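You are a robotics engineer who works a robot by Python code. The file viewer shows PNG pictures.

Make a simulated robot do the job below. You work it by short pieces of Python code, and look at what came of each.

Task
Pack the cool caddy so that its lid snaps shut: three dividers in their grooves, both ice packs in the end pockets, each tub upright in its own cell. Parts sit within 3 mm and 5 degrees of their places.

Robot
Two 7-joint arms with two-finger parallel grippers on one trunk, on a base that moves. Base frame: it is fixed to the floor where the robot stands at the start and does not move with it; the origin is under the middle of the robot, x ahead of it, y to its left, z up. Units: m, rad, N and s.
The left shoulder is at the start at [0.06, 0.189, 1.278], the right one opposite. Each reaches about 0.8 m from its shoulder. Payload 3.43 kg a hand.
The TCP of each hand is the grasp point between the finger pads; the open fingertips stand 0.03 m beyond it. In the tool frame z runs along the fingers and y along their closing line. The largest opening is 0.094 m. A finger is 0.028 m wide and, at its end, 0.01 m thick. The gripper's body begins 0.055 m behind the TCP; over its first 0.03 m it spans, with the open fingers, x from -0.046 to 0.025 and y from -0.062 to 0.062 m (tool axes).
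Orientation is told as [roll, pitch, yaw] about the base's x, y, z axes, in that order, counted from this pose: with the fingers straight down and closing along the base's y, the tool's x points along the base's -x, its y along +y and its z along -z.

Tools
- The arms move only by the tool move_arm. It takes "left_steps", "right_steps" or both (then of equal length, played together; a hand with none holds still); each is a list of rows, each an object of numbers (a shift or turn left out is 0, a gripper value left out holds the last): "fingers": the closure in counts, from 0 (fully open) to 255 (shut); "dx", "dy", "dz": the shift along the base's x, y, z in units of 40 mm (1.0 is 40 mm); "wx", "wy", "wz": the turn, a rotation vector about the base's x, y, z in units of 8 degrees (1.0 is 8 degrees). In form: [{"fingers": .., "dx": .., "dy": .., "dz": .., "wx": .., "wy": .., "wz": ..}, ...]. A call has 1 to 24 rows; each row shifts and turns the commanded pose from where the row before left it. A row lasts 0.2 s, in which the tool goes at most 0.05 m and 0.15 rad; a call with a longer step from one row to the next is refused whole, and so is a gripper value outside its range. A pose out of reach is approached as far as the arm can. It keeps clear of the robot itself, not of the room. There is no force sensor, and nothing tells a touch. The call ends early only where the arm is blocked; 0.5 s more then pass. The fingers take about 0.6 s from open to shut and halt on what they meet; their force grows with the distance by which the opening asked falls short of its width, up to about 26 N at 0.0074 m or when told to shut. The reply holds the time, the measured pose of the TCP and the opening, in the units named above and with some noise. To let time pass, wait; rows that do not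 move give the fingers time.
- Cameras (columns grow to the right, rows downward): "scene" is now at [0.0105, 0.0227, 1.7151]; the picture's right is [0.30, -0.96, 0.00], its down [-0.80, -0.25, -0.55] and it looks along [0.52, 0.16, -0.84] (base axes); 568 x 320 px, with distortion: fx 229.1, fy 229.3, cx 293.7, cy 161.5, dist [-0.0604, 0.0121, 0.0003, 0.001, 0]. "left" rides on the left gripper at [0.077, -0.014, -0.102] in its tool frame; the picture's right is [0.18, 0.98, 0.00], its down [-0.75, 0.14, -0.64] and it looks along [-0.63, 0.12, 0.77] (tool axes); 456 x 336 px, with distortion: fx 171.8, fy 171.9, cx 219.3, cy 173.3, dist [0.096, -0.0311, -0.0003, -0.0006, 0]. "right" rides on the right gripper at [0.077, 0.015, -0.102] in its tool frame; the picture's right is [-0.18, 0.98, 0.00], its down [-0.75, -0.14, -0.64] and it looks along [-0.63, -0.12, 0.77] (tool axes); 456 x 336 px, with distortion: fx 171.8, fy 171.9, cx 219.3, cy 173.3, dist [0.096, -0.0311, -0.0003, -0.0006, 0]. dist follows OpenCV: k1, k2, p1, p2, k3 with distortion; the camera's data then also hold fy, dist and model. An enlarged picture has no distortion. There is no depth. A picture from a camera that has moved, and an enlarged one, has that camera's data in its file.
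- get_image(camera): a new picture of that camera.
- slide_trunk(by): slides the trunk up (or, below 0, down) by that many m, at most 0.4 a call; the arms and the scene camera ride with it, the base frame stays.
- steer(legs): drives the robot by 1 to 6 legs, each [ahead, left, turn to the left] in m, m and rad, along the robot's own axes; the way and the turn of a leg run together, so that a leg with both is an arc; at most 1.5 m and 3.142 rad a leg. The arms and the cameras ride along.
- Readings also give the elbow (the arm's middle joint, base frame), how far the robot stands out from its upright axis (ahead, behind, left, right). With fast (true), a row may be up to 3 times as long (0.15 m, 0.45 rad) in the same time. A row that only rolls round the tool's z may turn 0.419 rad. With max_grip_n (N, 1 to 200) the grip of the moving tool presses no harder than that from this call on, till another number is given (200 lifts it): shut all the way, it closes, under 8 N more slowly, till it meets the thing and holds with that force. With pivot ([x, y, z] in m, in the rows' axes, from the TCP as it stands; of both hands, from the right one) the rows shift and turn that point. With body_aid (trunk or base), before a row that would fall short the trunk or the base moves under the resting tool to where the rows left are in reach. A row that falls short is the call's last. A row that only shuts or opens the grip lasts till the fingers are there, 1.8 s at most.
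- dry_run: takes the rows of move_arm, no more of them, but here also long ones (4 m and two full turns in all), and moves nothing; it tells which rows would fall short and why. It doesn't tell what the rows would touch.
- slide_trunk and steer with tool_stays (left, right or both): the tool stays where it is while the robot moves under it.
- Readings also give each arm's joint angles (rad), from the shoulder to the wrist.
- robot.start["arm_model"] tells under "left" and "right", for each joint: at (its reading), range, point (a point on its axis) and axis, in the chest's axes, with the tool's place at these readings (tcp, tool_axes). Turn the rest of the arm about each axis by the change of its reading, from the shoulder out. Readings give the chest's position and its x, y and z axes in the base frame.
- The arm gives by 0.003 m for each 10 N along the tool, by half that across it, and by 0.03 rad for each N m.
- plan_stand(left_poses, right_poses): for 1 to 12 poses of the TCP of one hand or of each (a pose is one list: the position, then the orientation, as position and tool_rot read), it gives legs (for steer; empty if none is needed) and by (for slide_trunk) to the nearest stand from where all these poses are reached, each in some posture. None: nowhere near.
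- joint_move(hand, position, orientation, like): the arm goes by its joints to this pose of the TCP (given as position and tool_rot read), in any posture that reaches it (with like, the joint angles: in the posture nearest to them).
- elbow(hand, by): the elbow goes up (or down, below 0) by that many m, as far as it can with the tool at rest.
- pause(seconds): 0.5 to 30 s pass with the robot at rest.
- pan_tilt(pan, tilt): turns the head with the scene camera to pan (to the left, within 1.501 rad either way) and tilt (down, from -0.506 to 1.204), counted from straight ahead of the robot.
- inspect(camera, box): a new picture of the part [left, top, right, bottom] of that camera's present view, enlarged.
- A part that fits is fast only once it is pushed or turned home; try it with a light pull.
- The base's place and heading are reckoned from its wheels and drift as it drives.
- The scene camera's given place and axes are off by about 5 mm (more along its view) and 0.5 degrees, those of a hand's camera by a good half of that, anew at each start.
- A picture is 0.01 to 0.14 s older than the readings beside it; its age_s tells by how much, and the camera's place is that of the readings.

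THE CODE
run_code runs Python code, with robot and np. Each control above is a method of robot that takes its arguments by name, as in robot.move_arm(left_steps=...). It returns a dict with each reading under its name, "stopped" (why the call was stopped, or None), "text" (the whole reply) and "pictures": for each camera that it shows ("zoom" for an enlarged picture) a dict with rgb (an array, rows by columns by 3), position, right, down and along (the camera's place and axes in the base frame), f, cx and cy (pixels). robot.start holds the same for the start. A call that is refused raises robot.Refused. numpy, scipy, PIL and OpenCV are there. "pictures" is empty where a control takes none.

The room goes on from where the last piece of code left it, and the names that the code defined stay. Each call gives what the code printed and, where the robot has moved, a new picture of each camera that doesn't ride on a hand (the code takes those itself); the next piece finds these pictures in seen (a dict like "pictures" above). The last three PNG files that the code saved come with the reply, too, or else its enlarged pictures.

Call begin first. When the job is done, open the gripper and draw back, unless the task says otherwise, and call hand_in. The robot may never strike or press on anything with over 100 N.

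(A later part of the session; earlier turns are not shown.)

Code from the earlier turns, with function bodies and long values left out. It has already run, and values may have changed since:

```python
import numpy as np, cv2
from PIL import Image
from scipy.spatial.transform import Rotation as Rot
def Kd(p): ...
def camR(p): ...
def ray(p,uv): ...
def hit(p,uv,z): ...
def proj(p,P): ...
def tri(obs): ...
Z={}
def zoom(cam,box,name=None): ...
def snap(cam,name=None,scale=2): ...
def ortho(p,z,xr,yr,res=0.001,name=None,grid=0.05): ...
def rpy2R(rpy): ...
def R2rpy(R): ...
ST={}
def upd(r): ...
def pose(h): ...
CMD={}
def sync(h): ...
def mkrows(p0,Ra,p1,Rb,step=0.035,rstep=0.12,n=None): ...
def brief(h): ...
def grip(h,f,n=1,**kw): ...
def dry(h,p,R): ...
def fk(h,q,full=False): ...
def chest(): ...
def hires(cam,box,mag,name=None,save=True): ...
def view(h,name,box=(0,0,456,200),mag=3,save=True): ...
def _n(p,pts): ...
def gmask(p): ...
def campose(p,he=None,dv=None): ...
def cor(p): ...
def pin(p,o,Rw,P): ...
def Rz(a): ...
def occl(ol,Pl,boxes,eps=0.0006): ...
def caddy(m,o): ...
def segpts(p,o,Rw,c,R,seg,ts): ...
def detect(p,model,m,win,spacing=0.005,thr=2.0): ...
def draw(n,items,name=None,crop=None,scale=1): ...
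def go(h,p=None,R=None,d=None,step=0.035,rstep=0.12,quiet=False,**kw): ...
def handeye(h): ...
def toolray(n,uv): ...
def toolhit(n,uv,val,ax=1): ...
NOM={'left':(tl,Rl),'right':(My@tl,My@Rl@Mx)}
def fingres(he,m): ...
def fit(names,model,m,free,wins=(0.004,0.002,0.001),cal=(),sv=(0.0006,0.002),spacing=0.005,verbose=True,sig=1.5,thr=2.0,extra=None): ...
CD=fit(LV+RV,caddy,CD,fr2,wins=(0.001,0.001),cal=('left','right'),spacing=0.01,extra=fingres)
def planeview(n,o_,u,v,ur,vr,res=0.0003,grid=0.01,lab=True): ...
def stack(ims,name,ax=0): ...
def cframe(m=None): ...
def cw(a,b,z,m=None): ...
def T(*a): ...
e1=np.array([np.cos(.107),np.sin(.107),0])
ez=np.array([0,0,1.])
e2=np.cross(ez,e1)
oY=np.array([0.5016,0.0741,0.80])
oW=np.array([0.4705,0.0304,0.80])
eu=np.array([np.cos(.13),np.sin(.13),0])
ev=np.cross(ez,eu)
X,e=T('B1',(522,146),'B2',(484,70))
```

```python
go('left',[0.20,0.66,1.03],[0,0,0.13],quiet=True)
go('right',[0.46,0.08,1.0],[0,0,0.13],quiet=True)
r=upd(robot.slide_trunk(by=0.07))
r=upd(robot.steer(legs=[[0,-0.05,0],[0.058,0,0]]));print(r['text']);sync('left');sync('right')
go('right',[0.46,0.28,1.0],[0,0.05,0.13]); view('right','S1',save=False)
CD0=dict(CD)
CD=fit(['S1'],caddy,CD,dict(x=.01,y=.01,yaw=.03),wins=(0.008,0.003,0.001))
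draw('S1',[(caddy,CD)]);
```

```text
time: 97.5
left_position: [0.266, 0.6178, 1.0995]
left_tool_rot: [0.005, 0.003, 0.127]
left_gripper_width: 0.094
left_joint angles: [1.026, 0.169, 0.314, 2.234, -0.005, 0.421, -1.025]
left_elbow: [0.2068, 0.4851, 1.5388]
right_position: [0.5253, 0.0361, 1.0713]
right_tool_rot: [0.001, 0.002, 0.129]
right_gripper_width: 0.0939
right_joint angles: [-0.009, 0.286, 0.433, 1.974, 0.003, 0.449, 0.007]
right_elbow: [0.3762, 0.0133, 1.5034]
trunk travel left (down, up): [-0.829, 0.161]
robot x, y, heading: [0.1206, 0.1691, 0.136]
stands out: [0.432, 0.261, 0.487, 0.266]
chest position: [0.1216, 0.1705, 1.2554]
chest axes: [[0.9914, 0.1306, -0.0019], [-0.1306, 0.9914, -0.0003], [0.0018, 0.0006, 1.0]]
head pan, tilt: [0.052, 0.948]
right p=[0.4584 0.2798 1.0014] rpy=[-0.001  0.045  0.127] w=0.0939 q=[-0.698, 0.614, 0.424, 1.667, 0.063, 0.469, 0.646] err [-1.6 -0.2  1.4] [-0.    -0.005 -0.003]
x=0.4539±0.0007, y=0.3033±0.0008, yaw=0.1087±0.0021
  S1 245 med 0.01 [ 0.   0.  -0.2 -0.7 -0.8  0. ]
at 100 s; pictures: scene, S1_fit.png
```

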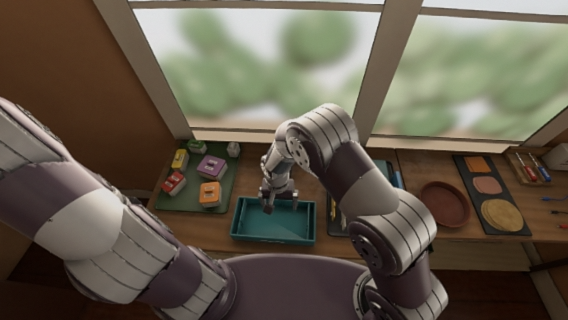

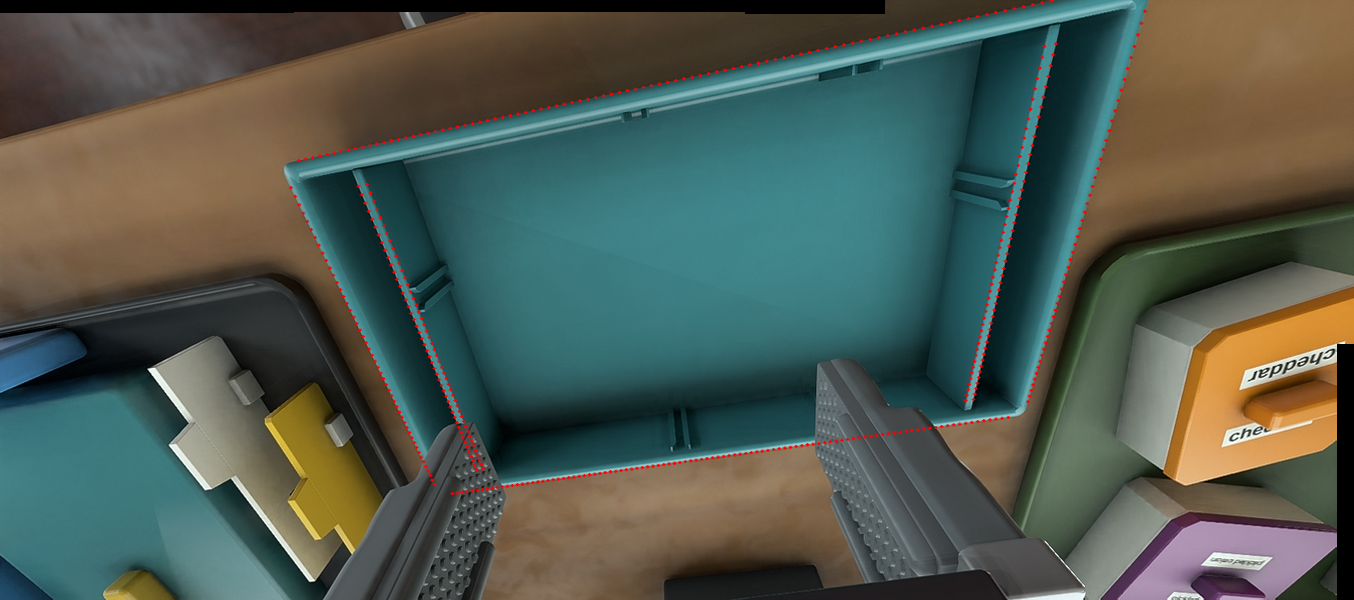

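```python
def Rm(m): return Rz(m['yaw'])@Rot.from_euler('xy',[m.get('roll',0),m.get('pitch',0)]).as_matrix()
def divider(m,o):
    R=Rm(m);c=np.array([m['x'],m['y'],m['z']]);ol=R.T@(o-c);L=m['L']/2;H=m['H'];t=m['T']/2;tb=m['tab'];kind=m['kind']
    E=[((-L,0.004),(-L,H-0.003),(-1,0)),((L,0.004),(L,H-0.003),(1,0)),((tb-.012,H+m['th']),(tb+.012,H+m['th']),(0,1)),
       ((tb-.0168,H+.002),(tb-.0143,H+m['th']-.002),(-1,.14)),((tb+.0168,H+.002),(tb+.0143,H+m['th']-.002),(1,.14))]
    def spans(cuts):
        a=-L+.003;out=[]
        for lo,hi in sorted(cuts): out.append((a,lo));a=hi
        return out+[(a,L-.003)]
    sl=m['slots']
    for a,b in spans([(tb-.019,tb+.019)]+([(q-.006,q+.006) for q in sl] if kind=='yellow' else [])): E.append(((a,H),(b,H),(0,1)))
    for a,b in spans([(q-.006,q+.006) for q in sl]): E.append(((a,0),(b,0),(0,-1)))
    for q in sl:
        h0,h1=(H/2+.004,H-.003) if kind=='yellow' else (.004,H/2-.003)
        E+= [((q-.00235,h0),(q-.00235,h1),(1,0)),((q+.00235,h0),(q+.00235,h1),(-1,0))]
    sg=np.sign(ol[1]) ;segs=[];face=abs(ol[1])/np.linalg.norm(ol)
    for i,(a,b,n) in enumerate(E):
        vis=(ol[0]-a[0])*n[0]+(ol[2]-a[1])*n[1]>0
        y=-sg*t if vis else sg*t
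        ok=True
        if i>=len(E)-2*len(sl): ok=abs(ol[0]-a[0])<0.8*abs(ol[1])
        if n[1]==-1 and not m.get('bottom',True): ok=False
        segs.append(((a[0],y,a[1]),(b[0],y,b[1]),0,(n[0],0,n[1]) if face>0.25 else (n[0],y/t,n[1]),m.get('feat',kind),ok))
    return c,R,segs,[]
DY=dict(x=0.5016+0.1288*e1[0],y=0.0741+0.1288*e1[1],z=0.8028,yaw=0.107,L=0.2597,H=0.0505,T=0.004,tab=-0.0753,th=0.018,slots=[-0.0183,0.0682],kind='yellow')
W1=dict(x=0.4705+0.0745*e1[0],y=0.0304+0.0745*e1[1],z=0.8035,yaw=0.107+np.pi,L=0.149,H=0.0505,T=0.004,tab=0.0265,th=0.018,slots=[-0.023],kind='dark',feat='any')
W2=dict(W1,x=0.4705+0.2535*e1[0],y=0.0304+0.2535*e1[1],yaw=0.107)
go('right',[0.58,0.24,0.99],[0,0,0.13-0.8],quiet=True); view('right','S2',save=False)
go('right',[0.64,0.14,0.97],[0,0,0.13-1.57],quiet=True); view('right','S3',save=False)
go('right',[0.60,0.07,0.97],[0,0,0.13],quiet=True); view('right','S4',save=False)
go('right',[0.64,0.0,0.97],[0,0,0.13+1.57],quiet=True); view('right','S5',save=False)
go('right',[0.55,0.03,0.97],[0,0,0.13+0.8],quiet=True); view('right','S6',save=False)
CD=fit(['S1','S2','S3','S6'],caddy,CD,dict(x=.002,y=.002,yaw=.01),wins=(0.003,0.001))
SV=['S1','S2','S3','S4','S5','S6']
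DY=fit(SV,divider,DY,dict(x=.003,y=.003,z=.002,yaw=.02,roll=.02,L=.001,H=.001,T=.0005,tab=.001,th=.001) if DY.update(roll=0) is None else 0,wins=(0.003,0.0015,0.001),spacing=0.003)
draw('S3',[(divider,DY),(divider,W1),(divider,W2)]);draw('S4',[(divider,DY),(divider,W1),(divider,W2)]);draw('S5',[(divider,DY),(divider,W1),(divider,W2)]);
```

```text
x=0.4543±0.0004, y=0.3039±0.0004, yaw=0.1081±0.0011
  S1 245 med 0.02 [ 0.3  0.4 -0.2  0.2 -1.1 -0.5]
  S2 126 med 0.02 [-0.6  0.2 -0.3  1.   1.1 -0.8]
  S3 103 med 0.25 [ 0.1  0.4 -0.5  1.4 -1.5 -1.6]
  S6 106 med 0.23 [ 0.2 -1.  -0.1 -1.1  0.   1.8]
x=0.6297±0.0004, y=0.0892±0.0004, z=0.8046±0.0006, yaw=0.1141±0.0011, roll=-0.0000±0.0020, L=0.2598±0.0005, H=0.0502±0.0003, T=0.0040±0.0002, tab=-0.0754±0.0003, th=0.0180±0.0003
  S1 65 med 0.2 [ 0.4 -0.   0.3 -0.6 -1.6  1.3]
  S2 116 med 0.02 [-0.4  0.1  0.1  0.3  2.2  0.7]
  S3 158 med 0.02 [ 0.   0.4 -0.5  1.5 -0.1  1.1]
  S4 158 med 0.23 [-0.1  0.  -0.  -0.7  0.3 -7.4]
  S5 107 med 0.03 [-0.2 -0.2  0.  -0.2 -0.4  1.3]
  S6 137 med 0.23 [ 0.2 -0.4 -0.1 -0.7 -1.4  2.4]
at 112 s; pictures: scene, S3_fit.png, S4_fit.png, S5_fit.png
```

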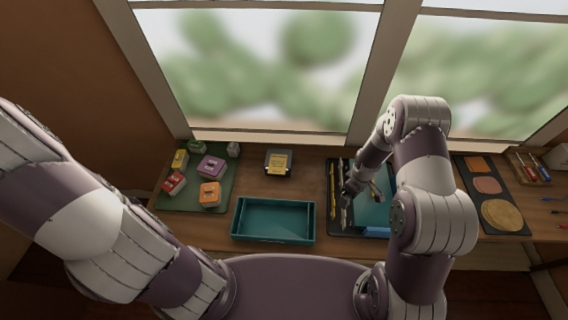

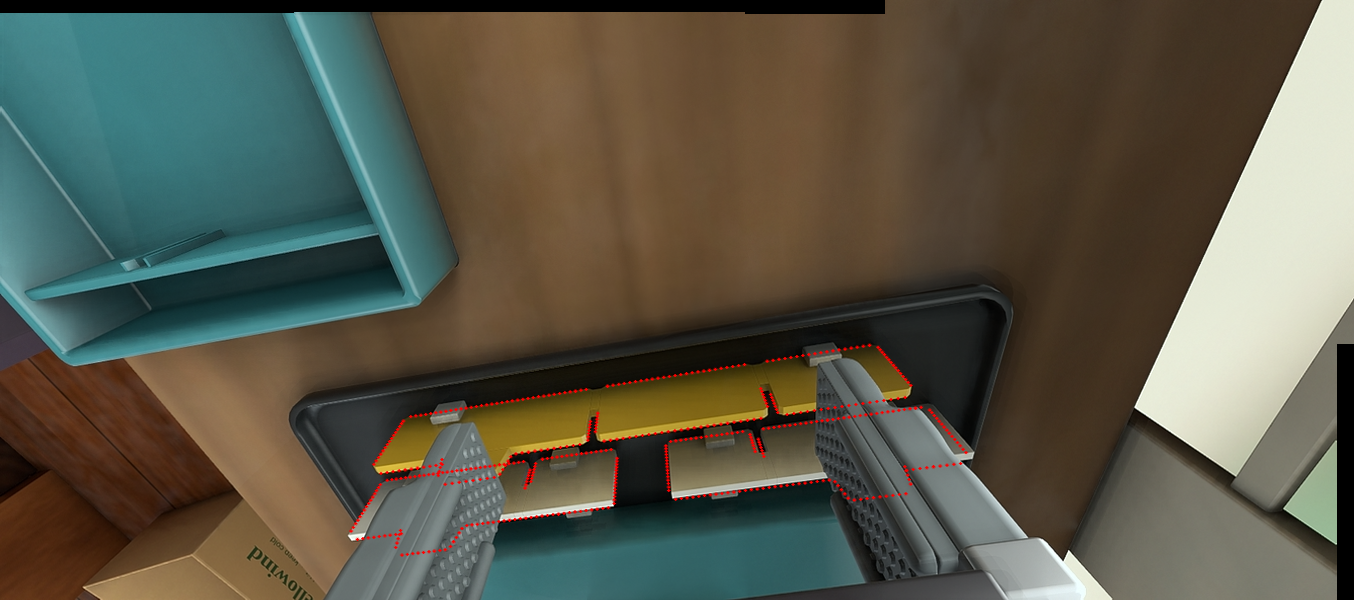

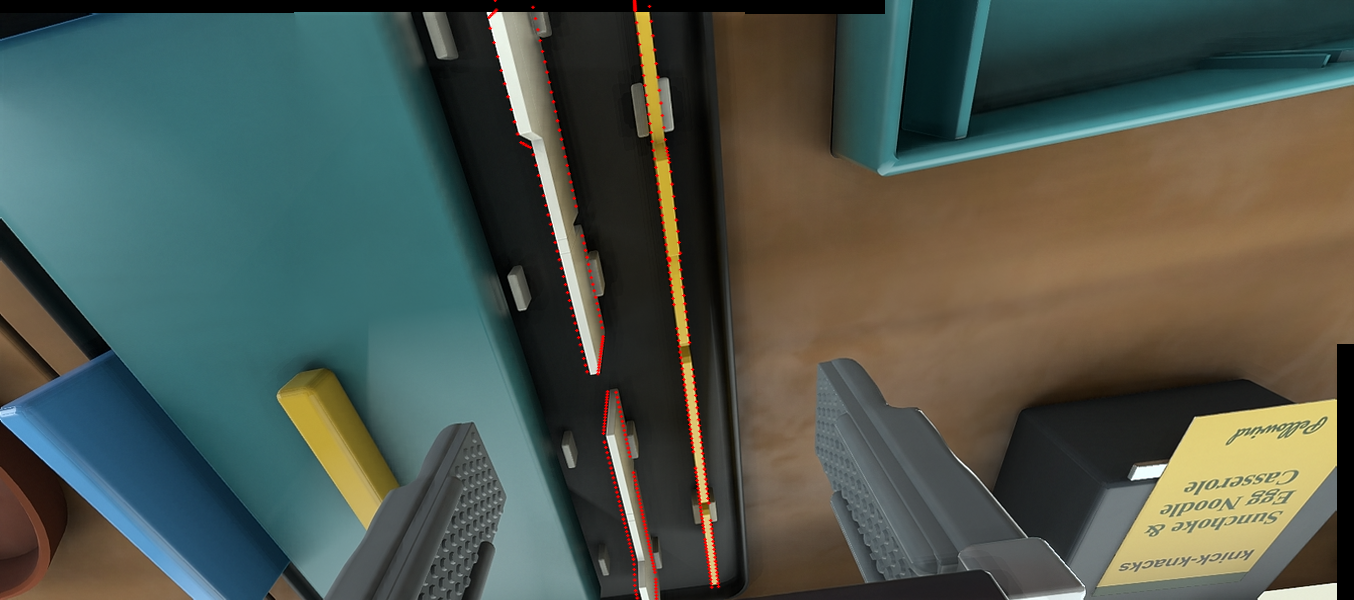

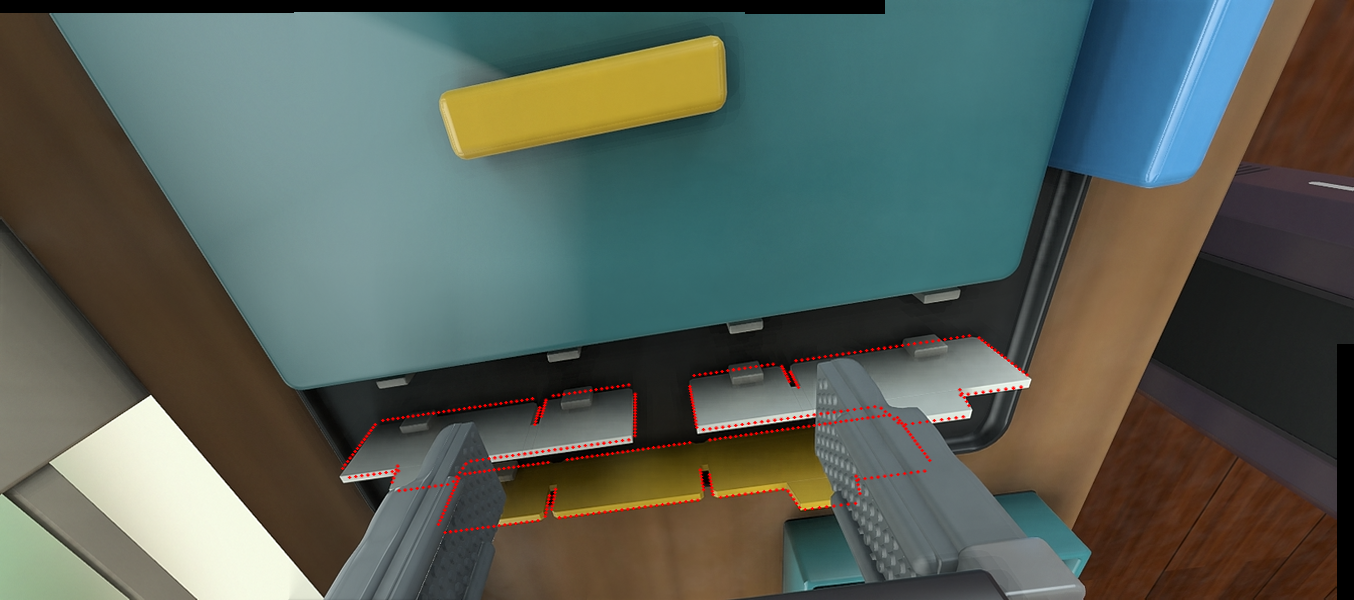

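```python
SV2=['S3','S4','S5','S6','D3','D4']
for W in (W1,W2):
    W.update(H=0.0502,z=0.8046,feat='dark',roll=0,y=W['y']+0.001)
    W.update(fit(SV2,divider,W,dict(x=.003,y=.003,z=.001,yaw=.02,L=.001,tab=.002),wins=(0.002,0.001,0.001),spacing=0.003,sv=None,thr=5))
def view(h,name,box=(0,0,456,200),mag=3,save=True,wait=True):
    if wait: upd(robot.pause(seconds=0.5))
    p=hires(h,list(box),mag,name,save)
    p['tool']=pose(h); p['q']=ST[h+'_joint angles'];p['w']=ST[h+'_gripper_width']; return p
def toolfrom(n):
    p=Z[n];o,Rw=campose(p);t,Rc=handeye(p['cam']);R=Rw@Rc.T;return o-R@t,R
def meas(h):
    """fuse the TCP reading with the camera's reading"""
    upd(robot.pause(seconds=0.5));p=robot.get_image(camera=h)['pictures'][h]
    U,_,Vt=np.linalg.svd(camR(p).T);t,Rc=NOM[h];R=U@Vt@Rc.T;P=np.array(p['position'])-R@t
    P1,R1=pose(h);return (P+P1)/2,Rot.from_matrix([R,R1]).mean().as_matrix()
def perr(P,R,Pt,Rt): return np.round((P-Pt)*1000,1),np.round(Rot.from_matrix(R@Rt.T).as_rotvec()*1000,1)
grip('right',185)
gY=np.array([DY['x'],DY['y'],0])+0.004*Rz(DY['yaw'])[:,0]; gY[2]=0.8046+0.0502-0.022+0.03
go('right',gY+[0,0,0.06],[0,0,DY['yaw']])
view('right','G1',box=(80,0,380,200))
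print(perr(*meas('right'),*CMD['right']))
```

```text
x=0.5446±0.0001, y=0.0391±0.0001, z=0.8046±0.0001, yaw=3.2549±0.0011, L=0.1491±0.0002, tab=0.0272±0.0002
  S3 58 med 0.02 [ 0.   0.4 -0.5  1.5 -0.1  1.1]
  S4 63 med 0.25 [-0.1  0.  -0.  -0.7  0.3 -7.4]
  S5 82 med 0.25 [-0.2 -0.2  0.  -0.2 -0.4  1.3]
  S6 101 med 0.49 [ 0.2 -0.4 -0.1 -0.7 -1.4  2.4]
  D3 61 med 1.76 [0. 0. 0. 0. 0. 0.]
  D4 88 med 1.26 [0. 0. 0. 0. 0. 0.]
x=0.7239±0.0001, y=0.0596±0.0001, z=0.8044±0.0002, yaw=0.1154±0.0015, L=0.1494±0.0003, tab=0.0269±0.0006
  S3 48 med 0.06 [ 0.   0.4 -0.5  1.5 -0.1  1.1]
  S4 67 med 0.45 [-0.1  0.  -0.  -0.7  0.3 -7.4]
  S5 71 med 0.03 [-0.2 -0.2  0.  -0.2 -0.4  1.3]
  S6 35 med 0.21 [ 0.2 -0.4 -0.1 -0.7 -1.4  2.4]
  D3 22 med 1.99 [0. 0. 0. 0. 0. 0.]
  D4 0 med None [0. 0. 0. 0. 0. 0.]
right width 0.0265 None
right p=[0.6346 0.0887 0.9223] rpy=[ 0.002 -0.002  0.114] w=0.0265 q=[-0.091, 0.922, 0.422, 1.337, 0.009, 0.459, 0.098] err [ 0.9 -0.9 -0.5] [ 0.002 -0.002 -0.   ]
(array([ 0.8, -1.5, -0.7]), array([ 3.2, -2.3,  2.9]))
at 116 s; pictures: scene, G1.png
```

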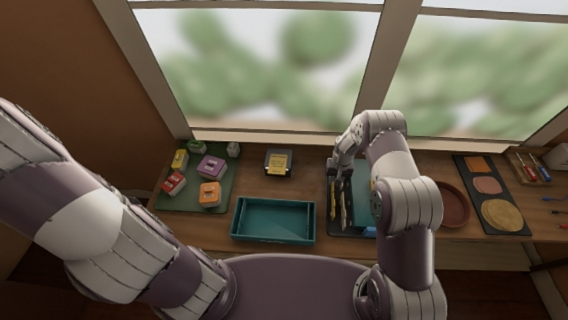

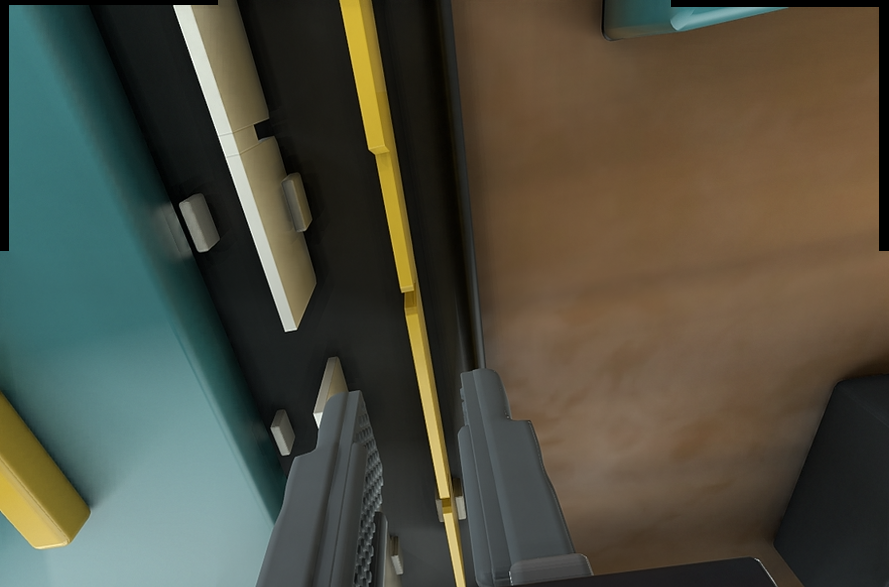

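```python
import itertools
def gboxes(w):
    B=[((-.047,-.05,-.10),(.027,.05,-.054))]
    for s_ in(1,-1):
        for lo,hi in((((-.015,w/2-.0008,.006),(.015,w/2+.0115,.0312))),(((-.0165,w/2-.002,-.056),(.0165,w/2+.0175,.012))),(((-.02,w/2-.002,-.06),(.022,w/2+.024,-.04)))):
            B.append(((lo[0],min(s_*lo[1],s_*hi[1]),lo[2]),(hi[0],max(s_*lo[1],s_*hi[1]),hi[2])))
    return B
def bcorners(b): return np.array(list(itertools.product(*zip(*b))))
def gmask(p):
    m=(p['rgb'].max(2)>0).astype(np.uint8)
    m=cv2.erode(m,np.ones((9,9),np.uint8),borderValue=0)
    h=p.get('cam')
    if h in('left','right'):
        t,Rc=handeye(h)
        for b in gboxes(p.get('w',0.094)):
            uv,dep=pin(p,t,Rc,bcorners(b)); cv2.fillConvexPoly(m,cv2.convexHull(np.round(uv).astype(np.int32)),0)
    o,Rw=campose(p)
    for P in p.get('hide',[]):
        uv,dep=pin(p,o,Rw,P)
        if (dep>0.01).all(): cv2.fillConvexPoly(m,cv2.convexHull(np.round(uv).astype(np.int32)),0)
    return m
def showmask(n):
    p=Z[n];im=p['rgb'].copy();m=gmask(p);im[m==0]=im[m==0]//2+np.array([100,0,0],np.uint8);Image.fromarray(im).save('mask.png')
showmask('G1')
def locate(names,model,m,wins=(0.003,0.0015,0.001),**kw):
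    m=dict(m,_d=0.);return fit(names,model,m,dict(_d=1),wins=wins,**kw)
locate(['G1'],divider,DY,spacing=0.002)
P,R=toolfrom('G1');print(perr(P,R,*CMD['right']))
def correct(h,P,R,Pt,Rt,**kw):
    p0,Ra=CMD[h];return go(h,p0+(Pt-P),Rt@R.T@Ra,**kw)
Rg=rpy2R([0,0,DY['yaw']])
correct('right',P,R,gY+[0,0,0.02],Rg,step=0.02)
view('right','G2',box=(80,0,380,200));locate(['G2'],divider,DY,spacing=0.002)
P,R=toolfrom('G2');print(perr(P,R,gY+[0,0,0.02],Rg));draw('G2',[(divider,DY)]);
```

```text
_d=0.0000±1.0000
  G1 192 med 0.02 [-0.   0.5 -0.1  0.1  0.2  3. ]
(array([ 0.5, -1.3, -0.9]), array([ 4.2, -1.5,  4.7]))
right p=[0.6345 0.09   0.8814] rpy=[-0.007  0.001  0.117] w=0.0265 q=[-0.098, 1.035, 0.426, 1.258, -0.014, 0.422, 0.126] err [ 1.3 -0.9 -2.3] [-0.003 -0.001  0.008]
_d=0.0000±1.0000
  G2 156 med 0.01 [-0.4  1.3 -0.3  0.4  0.8  2.8]
(array([0.3, 0.4, 0.2]), array([-4.6, -1.3,  5.4]))
at 118 s; pictures: scene, mask.png, G2.png, G2_fit.png
```

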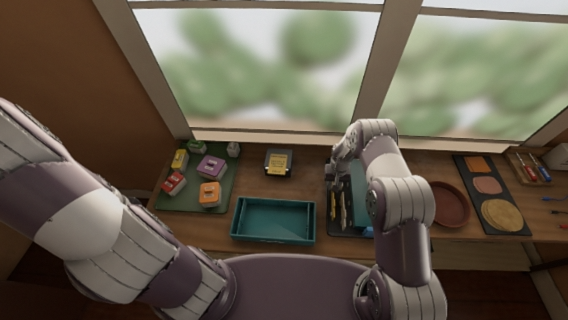

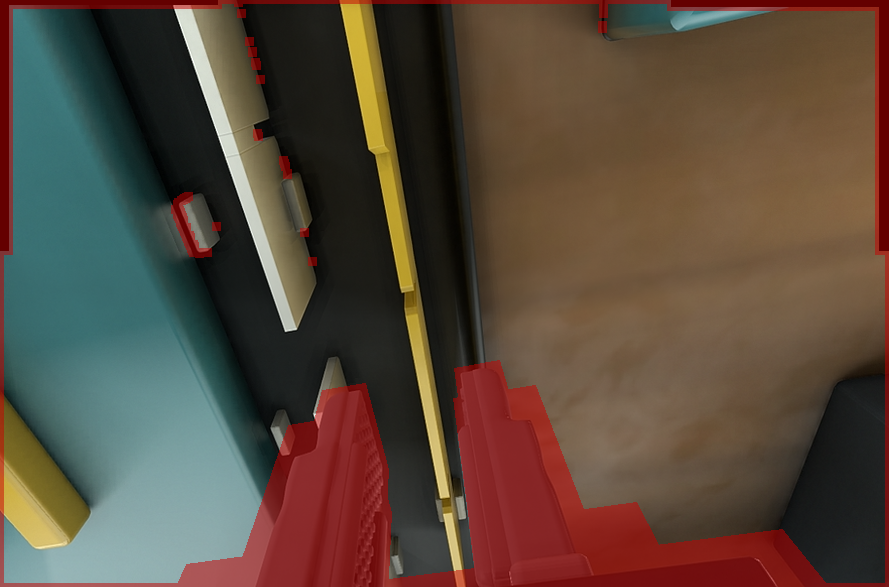

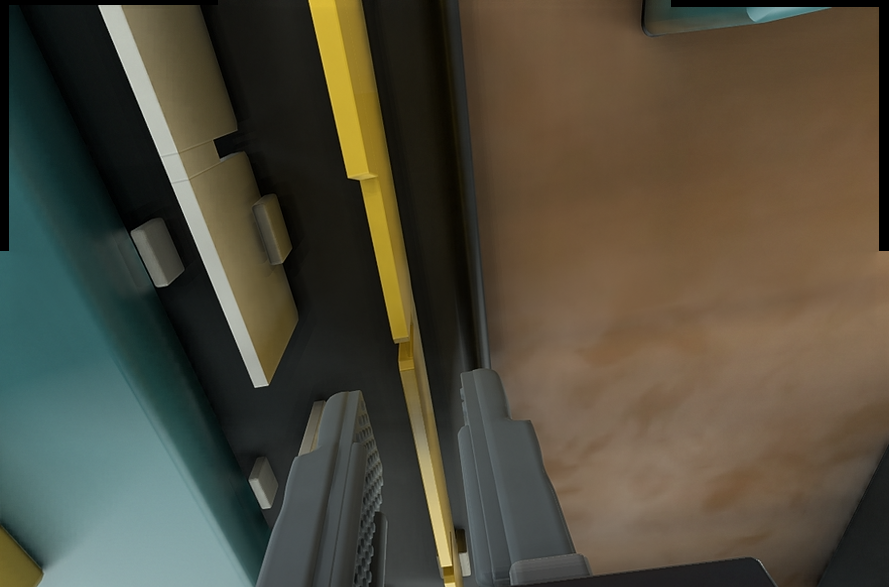

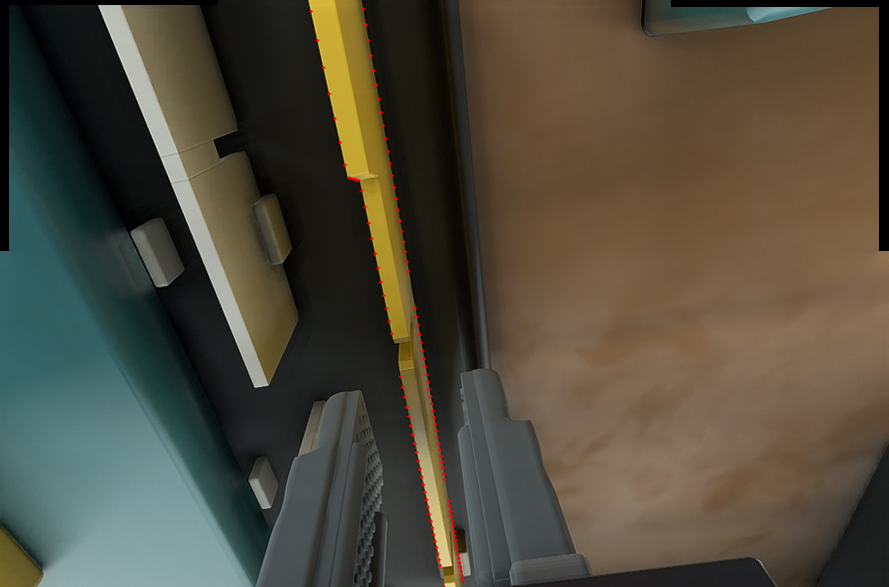

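```python
go('right',d=[0,0,-0.02],step=0.01)
grip('right',255)
view('right','G3',box=(80,0,380,200),save=False)
P,R=meas('right');print(perr(P,R,gY,Rg))
def rel(m,P,R): # object pose in the tool frame
    return R.T@(np.array([m['x'],m['y'],m['z']])-P),R.T@Rm(m)
def setpose(m,c,R):
    a=Rot.from_matrix(R).as_euler('xyz');return dict(m,x=float(c[0]),y=float(c[1]),z=float(c[2]),roll=float(a[0]),pitch=float(a[1]),yaw=float(a[2]))
def inhand(m,G,P,R): return setpose(m,P+R@G[0],R@G[1])
GY=rel(DY,P,R);print(GY)
go('right',d=[0,0,0.03],step=0.01)
go('right',d=[0,0,0.07],step=0.025)
view('right','G4',box=(80,0,380,200),save=False)
draw('G4',[(divider,inhand(DY,GY,*toolfrom('G4')))]);
```

```text
right p=[0.6335 0.0911 0.8629] rpy=[-0.005  0.     0.117] w=0.0265 q=[-0.098, 1.091, 0.424, 1.218, -0.014, 0.407, 0.126] err [ 0.3  0.2 -0.8] [-0.001 -0.002  0.008]
right width 0.0031 None
(array([-0.5,  0.6,  0.2]), array([-5.8, -0.7,  0.3]))
(array([ 0.0036, -0.0003,  0.0584]), array([[-1.    , -0.0003, -0.    ],
       [-0.0003,  1.    , -0.0059],
       [ 0.    , -0.0059, -1.    ]]))
right p=[0.6326 0.09   0.8917] rpy=[-0.007  0.001  0.118] w=0.0031 q=[-0.099, 1.002, 0.429, 1.281, -0.014, 0.429, 0.127] err [-0.6 -0.9 -2. ] [-0.003 -0.001  0.009]
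right p=[0.6327 0.0916 0.964 ] rpy=[-0.007  0.001  0.118] w=0.0031 q=[-0.101, 0.808, 0.415, 1.398, -0.012, 0.52, 0.127] err [-0.5  0.7  0.3] [-0.003 -0.001  0.009]
at 123 s; pictures: scene, G4_fit.png
```

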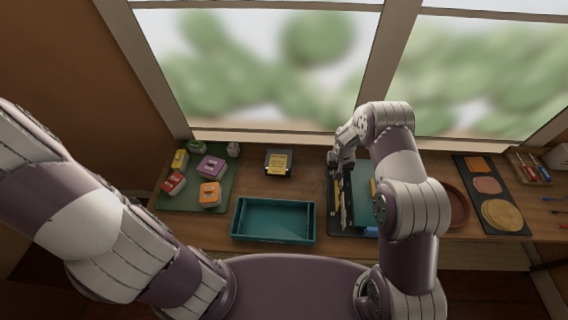

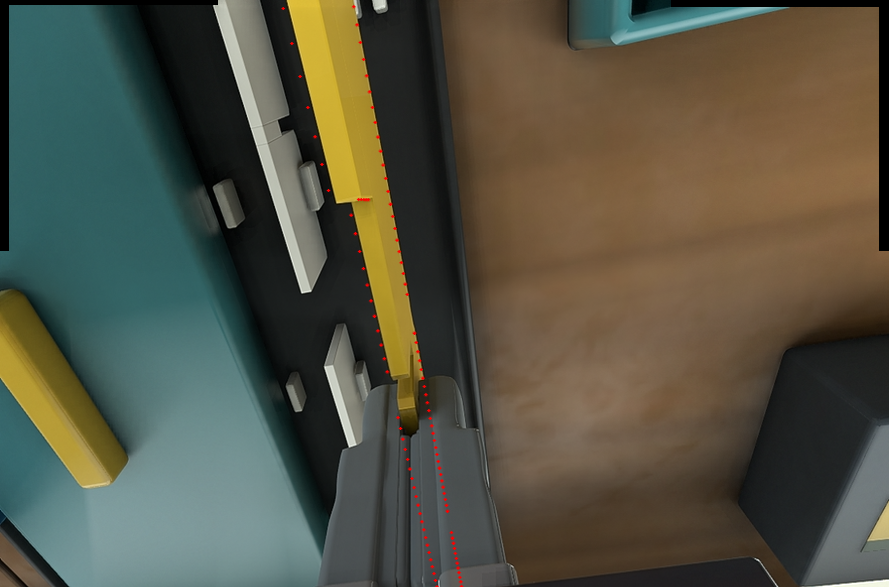

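```python
GY=(np.array([0.0036,0,0.0584]),np.diag([-1.,1,-1]))
def tool_for(G,c,Ro): 
    R=Ro@G[1].T;return c-R@G[0],R
RY=Rz(CD['yaw']+np.pi/2)
Pt,Rt=tool_for(GY,cw(CD['ga'],0,CD['H']+0.012),RY)
go('right',[0.55,0.20,0.975],[0,0,0.9],quiet=True)
go('right',[Pt[0],Pt[1],0.975],Rt,quiet=True)
go('right',Pt,Rt,step=0.02)
go('left',[0.39,0.52,1.0],[0,0,-0.35])
def hideof(h):
    P,R=pose(h);B=gboxes(ST[h+'_gripper_width'])+[((-.06,-.065,-.25),(.06,.065,-.055)),((0,-.04,-.14),(.10,.04,-.08))]
    return [bcorners(b)@R.T+P for b in B]
p=view('left','H1');p['hide']=hideof('right')
p=view('right','H2',save=False)
p=hires('scene',[215,150,335,250],5,'H3');p['hide']=hideof('right')+hideof('left')
```

```text
right p=[0.4306 0.3061 0.927 ] rpy=[0.001 0.002 1.68 ] w=0.0031 q=[-0.815, 0.768, 0.534, 1.538, -0.003, 0.302, -0.731] err [-0.6  1.   0.8] [-0.002  0.001  0.001]
left p=[0.391  0.5189 0.9981] rpy=[-0.004  0.002 -0.347] w=0.094 q=[0.447, 0.438, 0.483, 2.105, -0.002, 0.117, -0.922] err [ 1.  -1.1 -1.9] [-0.003  0.003  0.003]
at 131 s; pictures: scene, H1.png, H3.png
```

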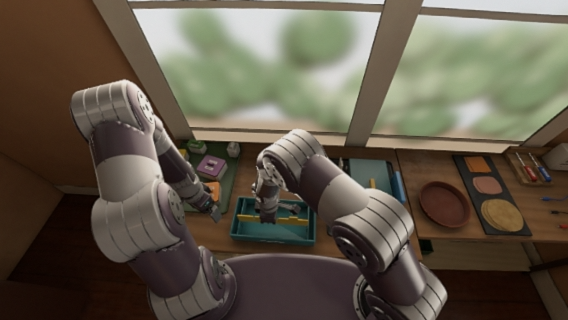

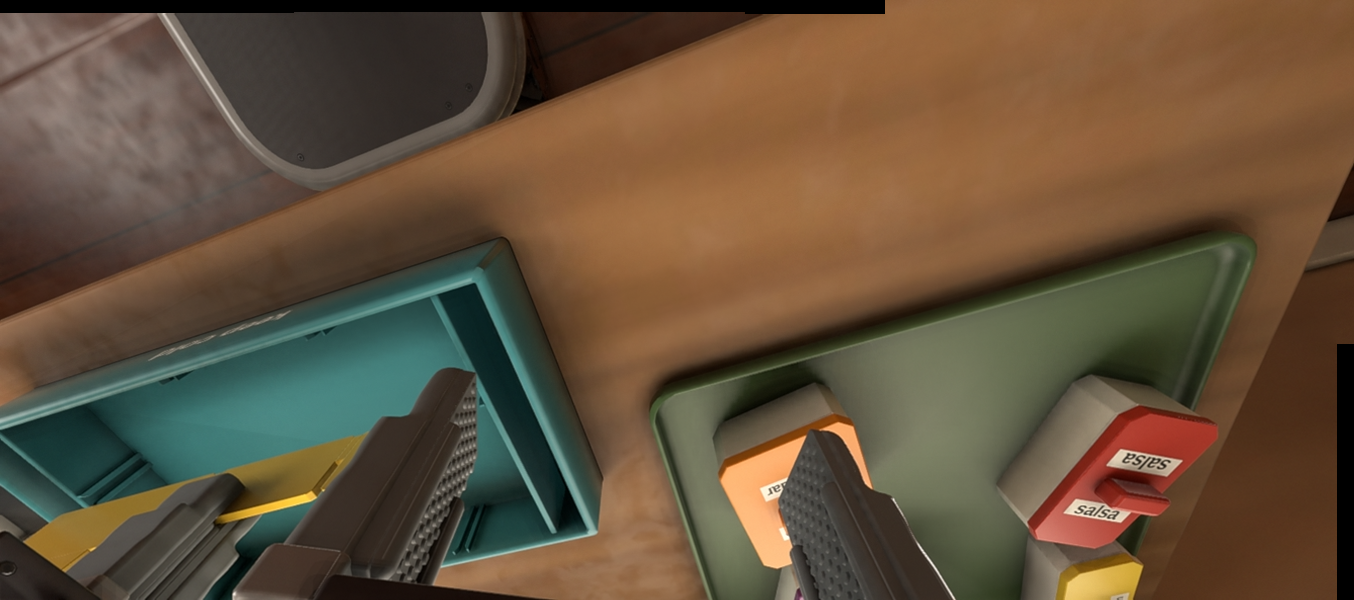

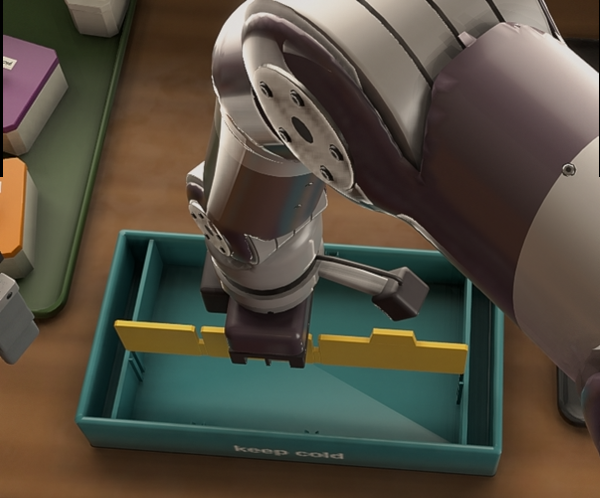

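```python
grip('left',250)
p=view('left','H1',save=False);p['hide']=hideof('right')
def combo(*fixed):
    """free model with fixed other models (each (fn,params))"""
    def mk(model):
        def f(m,o):
            c,R,segs,boxes=model(m,o);segs=list(segs)
            for fn,mf in fixed:
                c2,R2,s2,b2=fn(mf,o);Rr=R.T@R2;tr=R.T@(c2-c)
                segs+=[(Rr@np.array(a[0])+tr,Rr@np.array(a[1])+tr,a[2],Rr@np.array(a[3],float),a[4],a[5]) for a in s2]
            return c,R,segs,boxes
        return f
    return mk
def relc(m):
    c,ea,eb,ez=cframe();d=np.array([m['x'],m['y'],m['z']])-c
    dy=(m['yaw']-CD['yaw']+np.pi/4)%(np.pi/2)-np.pi/4
    return 'a=%.1f b=%.1f z=%.1f mm; dyaw=%.1f pitch=%.1f roll=%.1f mrad'%(d@ea*1e3,d@eb*1e3,d[2]*1e3,dy*1e3,m.get('pitch',0)*1e3,m.get('roll',0)*1e3)
Z['H3']['hide']=hideof('right')
locate(['H3'],caddy,CD,wins=(0.015,0.005,0.002),sv=(0.005,0.008))
locate(['H1','H2'],caddy,CD)
P,R=toolfrom('H2');m=inhand(DY,GY,P,R);print('from right cam',relc(m))
m=fit(['H1','H2','H3'],divider,m,dict(x=.002,y=.002,z=.002,yaw=.01,pitch=.02,roll=.005),wins=(0.003,0.0015,0.001),sv=None,spacing=0.003);print(relc(m))
draw('H1',[(divider,m),(caddy,CD)]);draw('H2',[(divider,m),(caddy,CD)]);draw('H3',[(divider,m),(caddy,CD)],scale=2);
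```

```text
left width 0.0011 None
_d=0.0000±1.0000
  H3 194 med 0.03 [-1.1 -3.1  5.1 -4.8 -1.5 -5.1]
_d=0.0000±1.0000
  H1 171 med 0.24 [ 0.1  0.4 -0.7  1.9  0.5  0.3]
  H2 79 med 0.01 [-0.3 -0.  -0.5  0.1  1.2 -0. ]
from right cam a=-24.4 b=-0.3 z=70.2 mm; dyaw=1.8 pitch=1.2 roll=2.0 mrad
x=0.4302±0.0001, y=0.3012±0.0002, z=0.8667±0.0003, yaw=1.6804±0.0011, pitch=-0.0017±0.0035, roll=0.0022±0.0014
  H1 111 med 0.07 [ 0.1  0.4 -0.7  1.9  0.5  0.3]
  H2 45 med 0.04 [-0.3 -0.  -0.5  0.1  1.2 -0. ]
  H3 77 med 0.03 [-1.1 -3.1  5.1 -4.8 -1.5 -5.1]
a=-24.2 b=-0.1 z=69.4 mm; dyaw=1.5 pitch=-1.7 roll=2.2 mrad
at 133 s; pictures: scene, H1_fit.png, H2_fit.png, H3_fit.png
```

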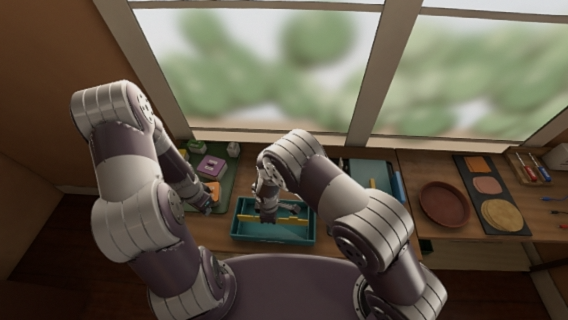

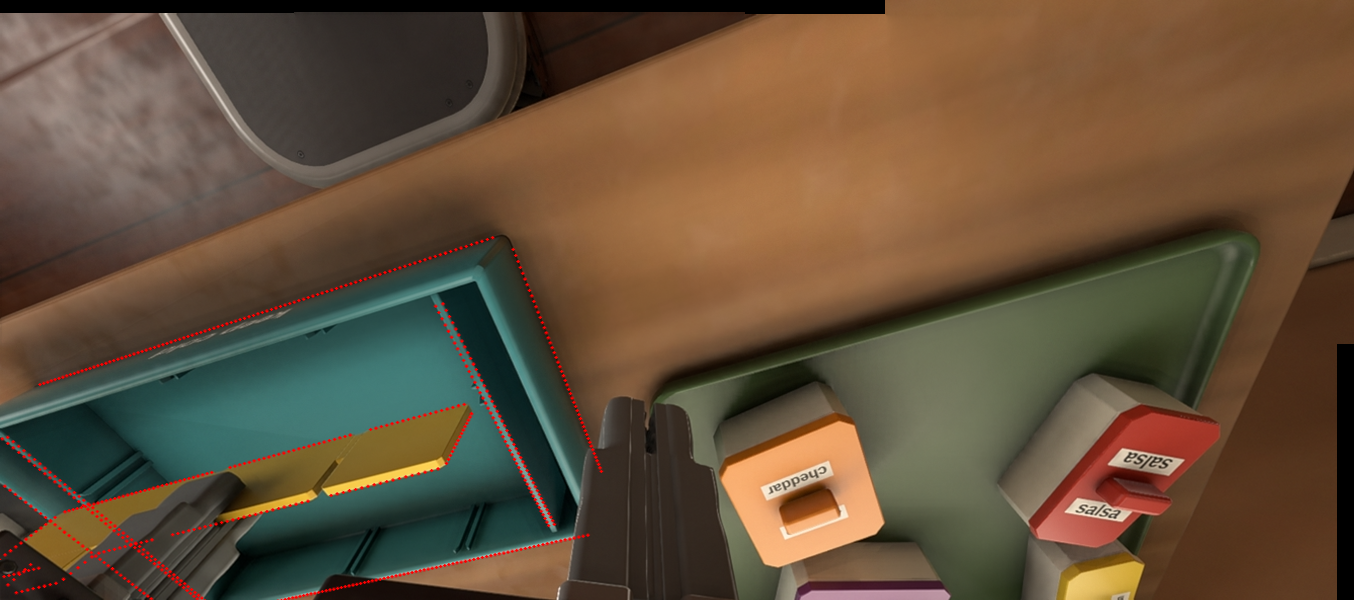

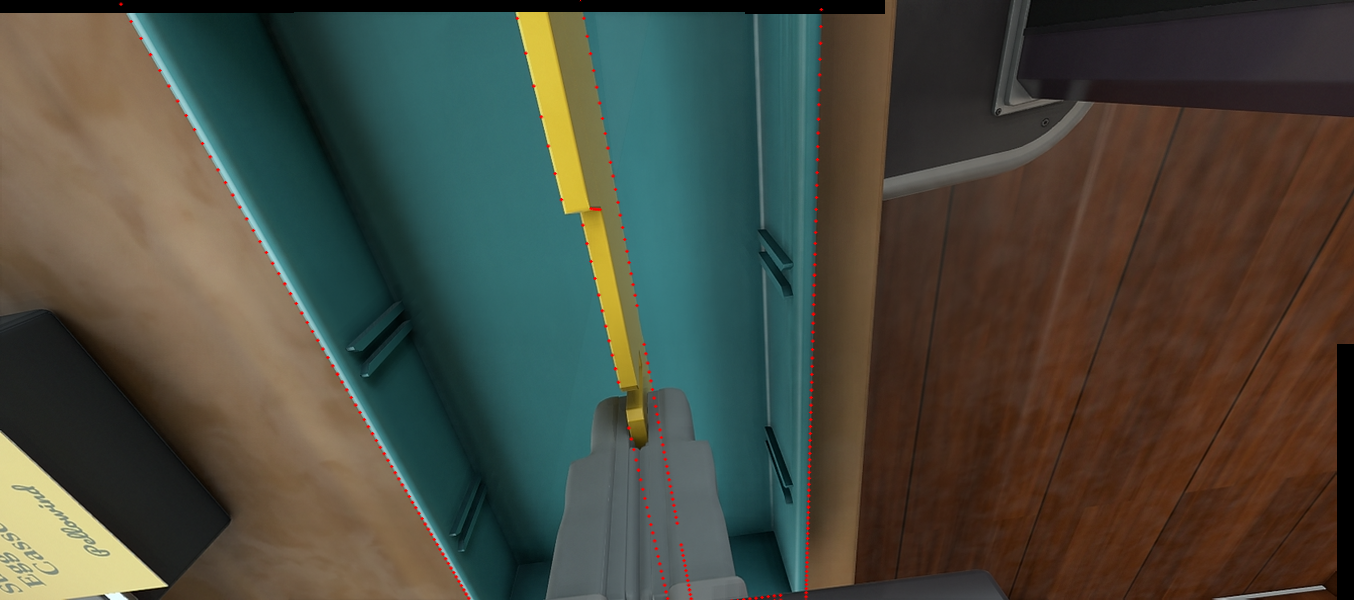

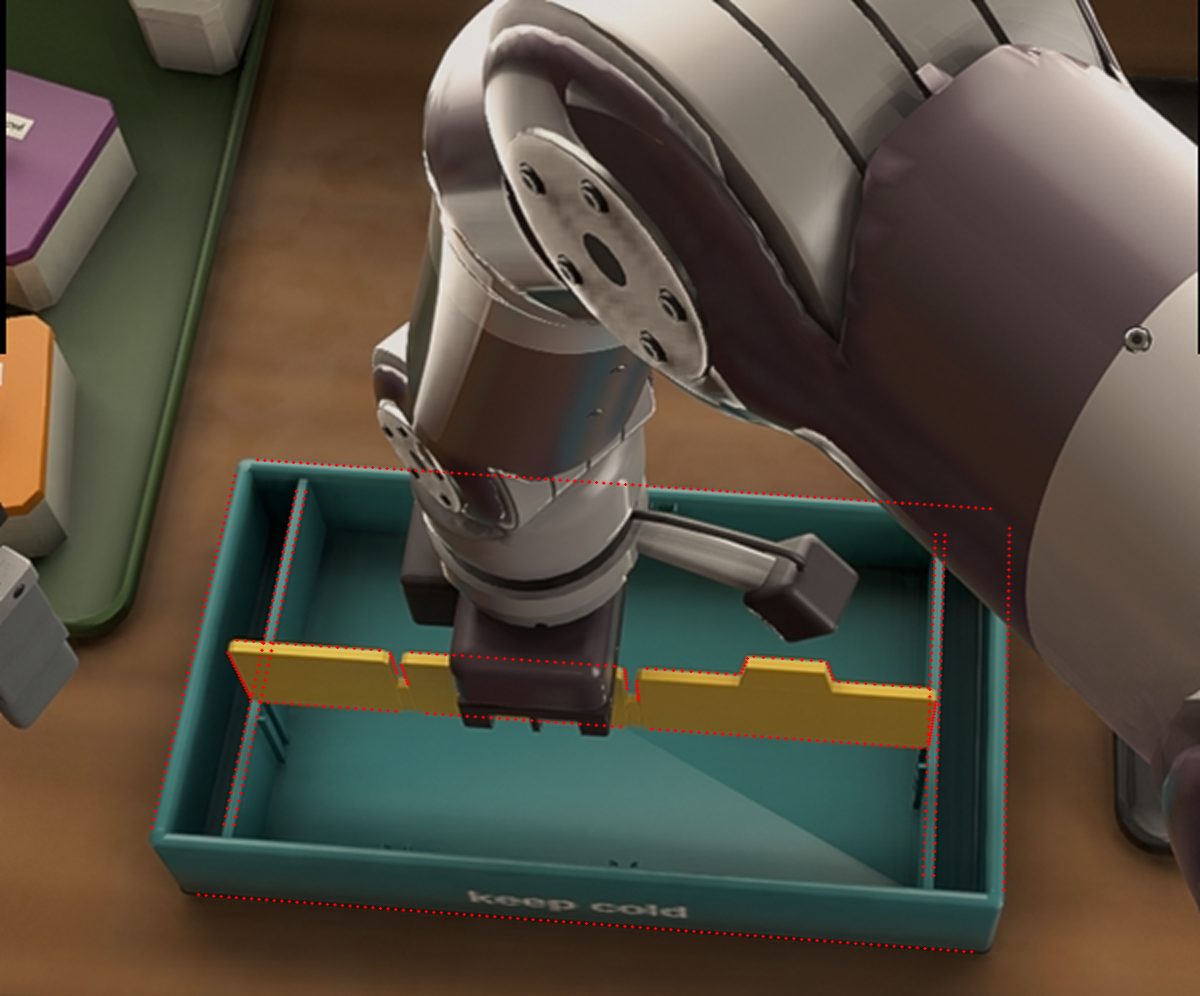

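```python
c,ea,eb,ez=cframe()
def check(m0,G,tag,h='right',other='left',pics=True,model=divider,free=None,scene=True):
    p=view(h,tag+'a',save=False);names=[tag+'a']
    if other:
        p=view(other,tag+'b',save=False,wait=False);p['hide']=hideof(h);names.append(tag+'b')
    locate(names,caddy,CD,verbose=False)
    if scene:
        p=hires('scene',SB,5,tag+'c',save=False);p['hide']=hideof(h);p['dv']=Z['H3']['dv'].copy()
        locate([tag+'c'],caddy,CD,wins=(0.005,0.002),sv=(0.005,0.008),verbose=False);names.append(tag+'c')
    P,R=toolfrom(tag+'a');m=inhand(m0,G,P,R);print('pred',relc(m), 'tool-cmd',perr(P,R,*CMD[h]))
    m=fit(names,model,dict(m),free or dict(x=.002,y=.002,z=.002,yaw=.01,pitch=.02,roll=.005),wins=(0.002,0.001),sv=None,spacing=0.003,verbose=False);print('fit ',relc(m))
    if pics:
        for n in names: draw(n,[(model,m)],scale=2 if n[-1]=='c' else 1,crop=(60,200,520,490) if n[-1]=='c' else None)
    return m,P,R
SB=[215,150,335,250]
go('right',d=0.0013*ea+[0,0,-0.011],step=0.006)
m,P,R=check(DY,GY,'H4',pics=False)
```

```text
right p=[0.4325 0.306  0.9159] rpy=[0.001 0.002 1.68 ] w=0.0031 q=[-0.812, 0.801, 0.536, 1.513, -0.003, 0.291, -0.735] err [0.  0.8 0.7] [-0.002  0.001  0.001]
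pred a=-22.5 b=-1.6 z=59.8 mm; dyaw=2.1 pitch=1.2 roll=1.3 mrad tool-cmd (array([-0.7, -1.6,  0.2]), array([-1.3,  1.1,  2.1]))
fit  a=-22.3 b=-0.4 z=59.2 mm; dyaw=1.1 pitch=-0.5 roll=1.3 mrad
at 134 s; pictures: scene, 506_zoom.png, 507_zoom.png, 508_zoom.png
```

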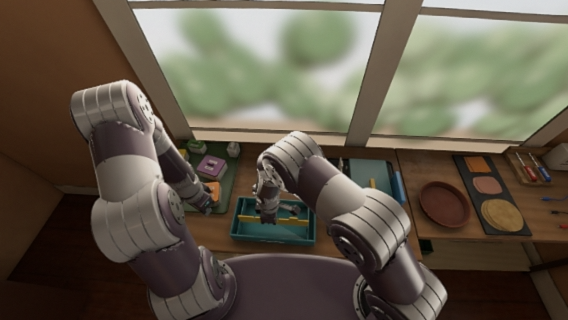

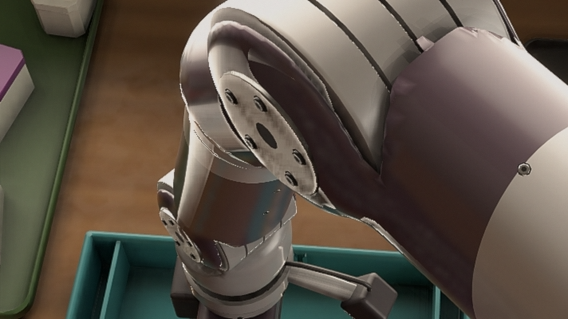

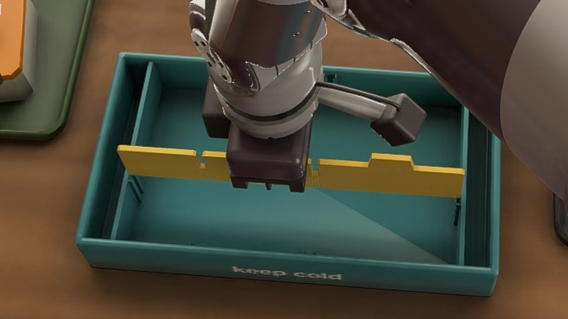

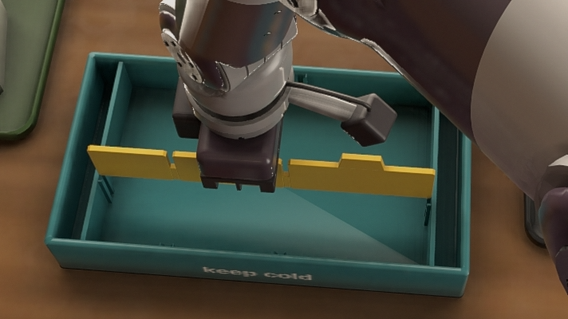

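```python
go('right',d=-0.0005*ea+0.0004*eb,step=0.006)
go('right',d=[0,0,-0.013],step=0.002)
m,P,R=check(DY,GY,'H5',pics=False)
draw('H5c',[],name='v',scale=2,crop=(60,200,520,490));
```

```text
right p=[0.4324 0.3059 0.916 ] rpy=[0.001 0.002 1.68 ] w=0.0031 q=[-0.812, 0.801, 0.536, 1.513, -0.005, 0.29, -0.733] err [0.5 0.4 0.8] [-0.002  0.001  0.001]
right p=[0.4322 0.3057 0.9017] rpy=[0.001 0.002 1.68 ] w=0.0031 q=[-0.813, 0.841, 0.541, 1.485, -0.005, 0.272, -0.733] err [ 0.3  0.2 -0.5] [-0.002  0.001  0.001]
pred a=-22.9 b=-0.0 z=45.5 mm; dyaw=1.9 pitch=0.8 roll=-0.2 mrad tool-cmd (array([-0.8, -0.5, -1. ]), array([-0.8, -0.3,  1.9]))
fit  a=-22.7 b=-0.5 z=45.1 mm; dyaw=0.3 pitch=-1.1 roll=-0.2 mrad
at 136 s; pictures: scene, v.png
```

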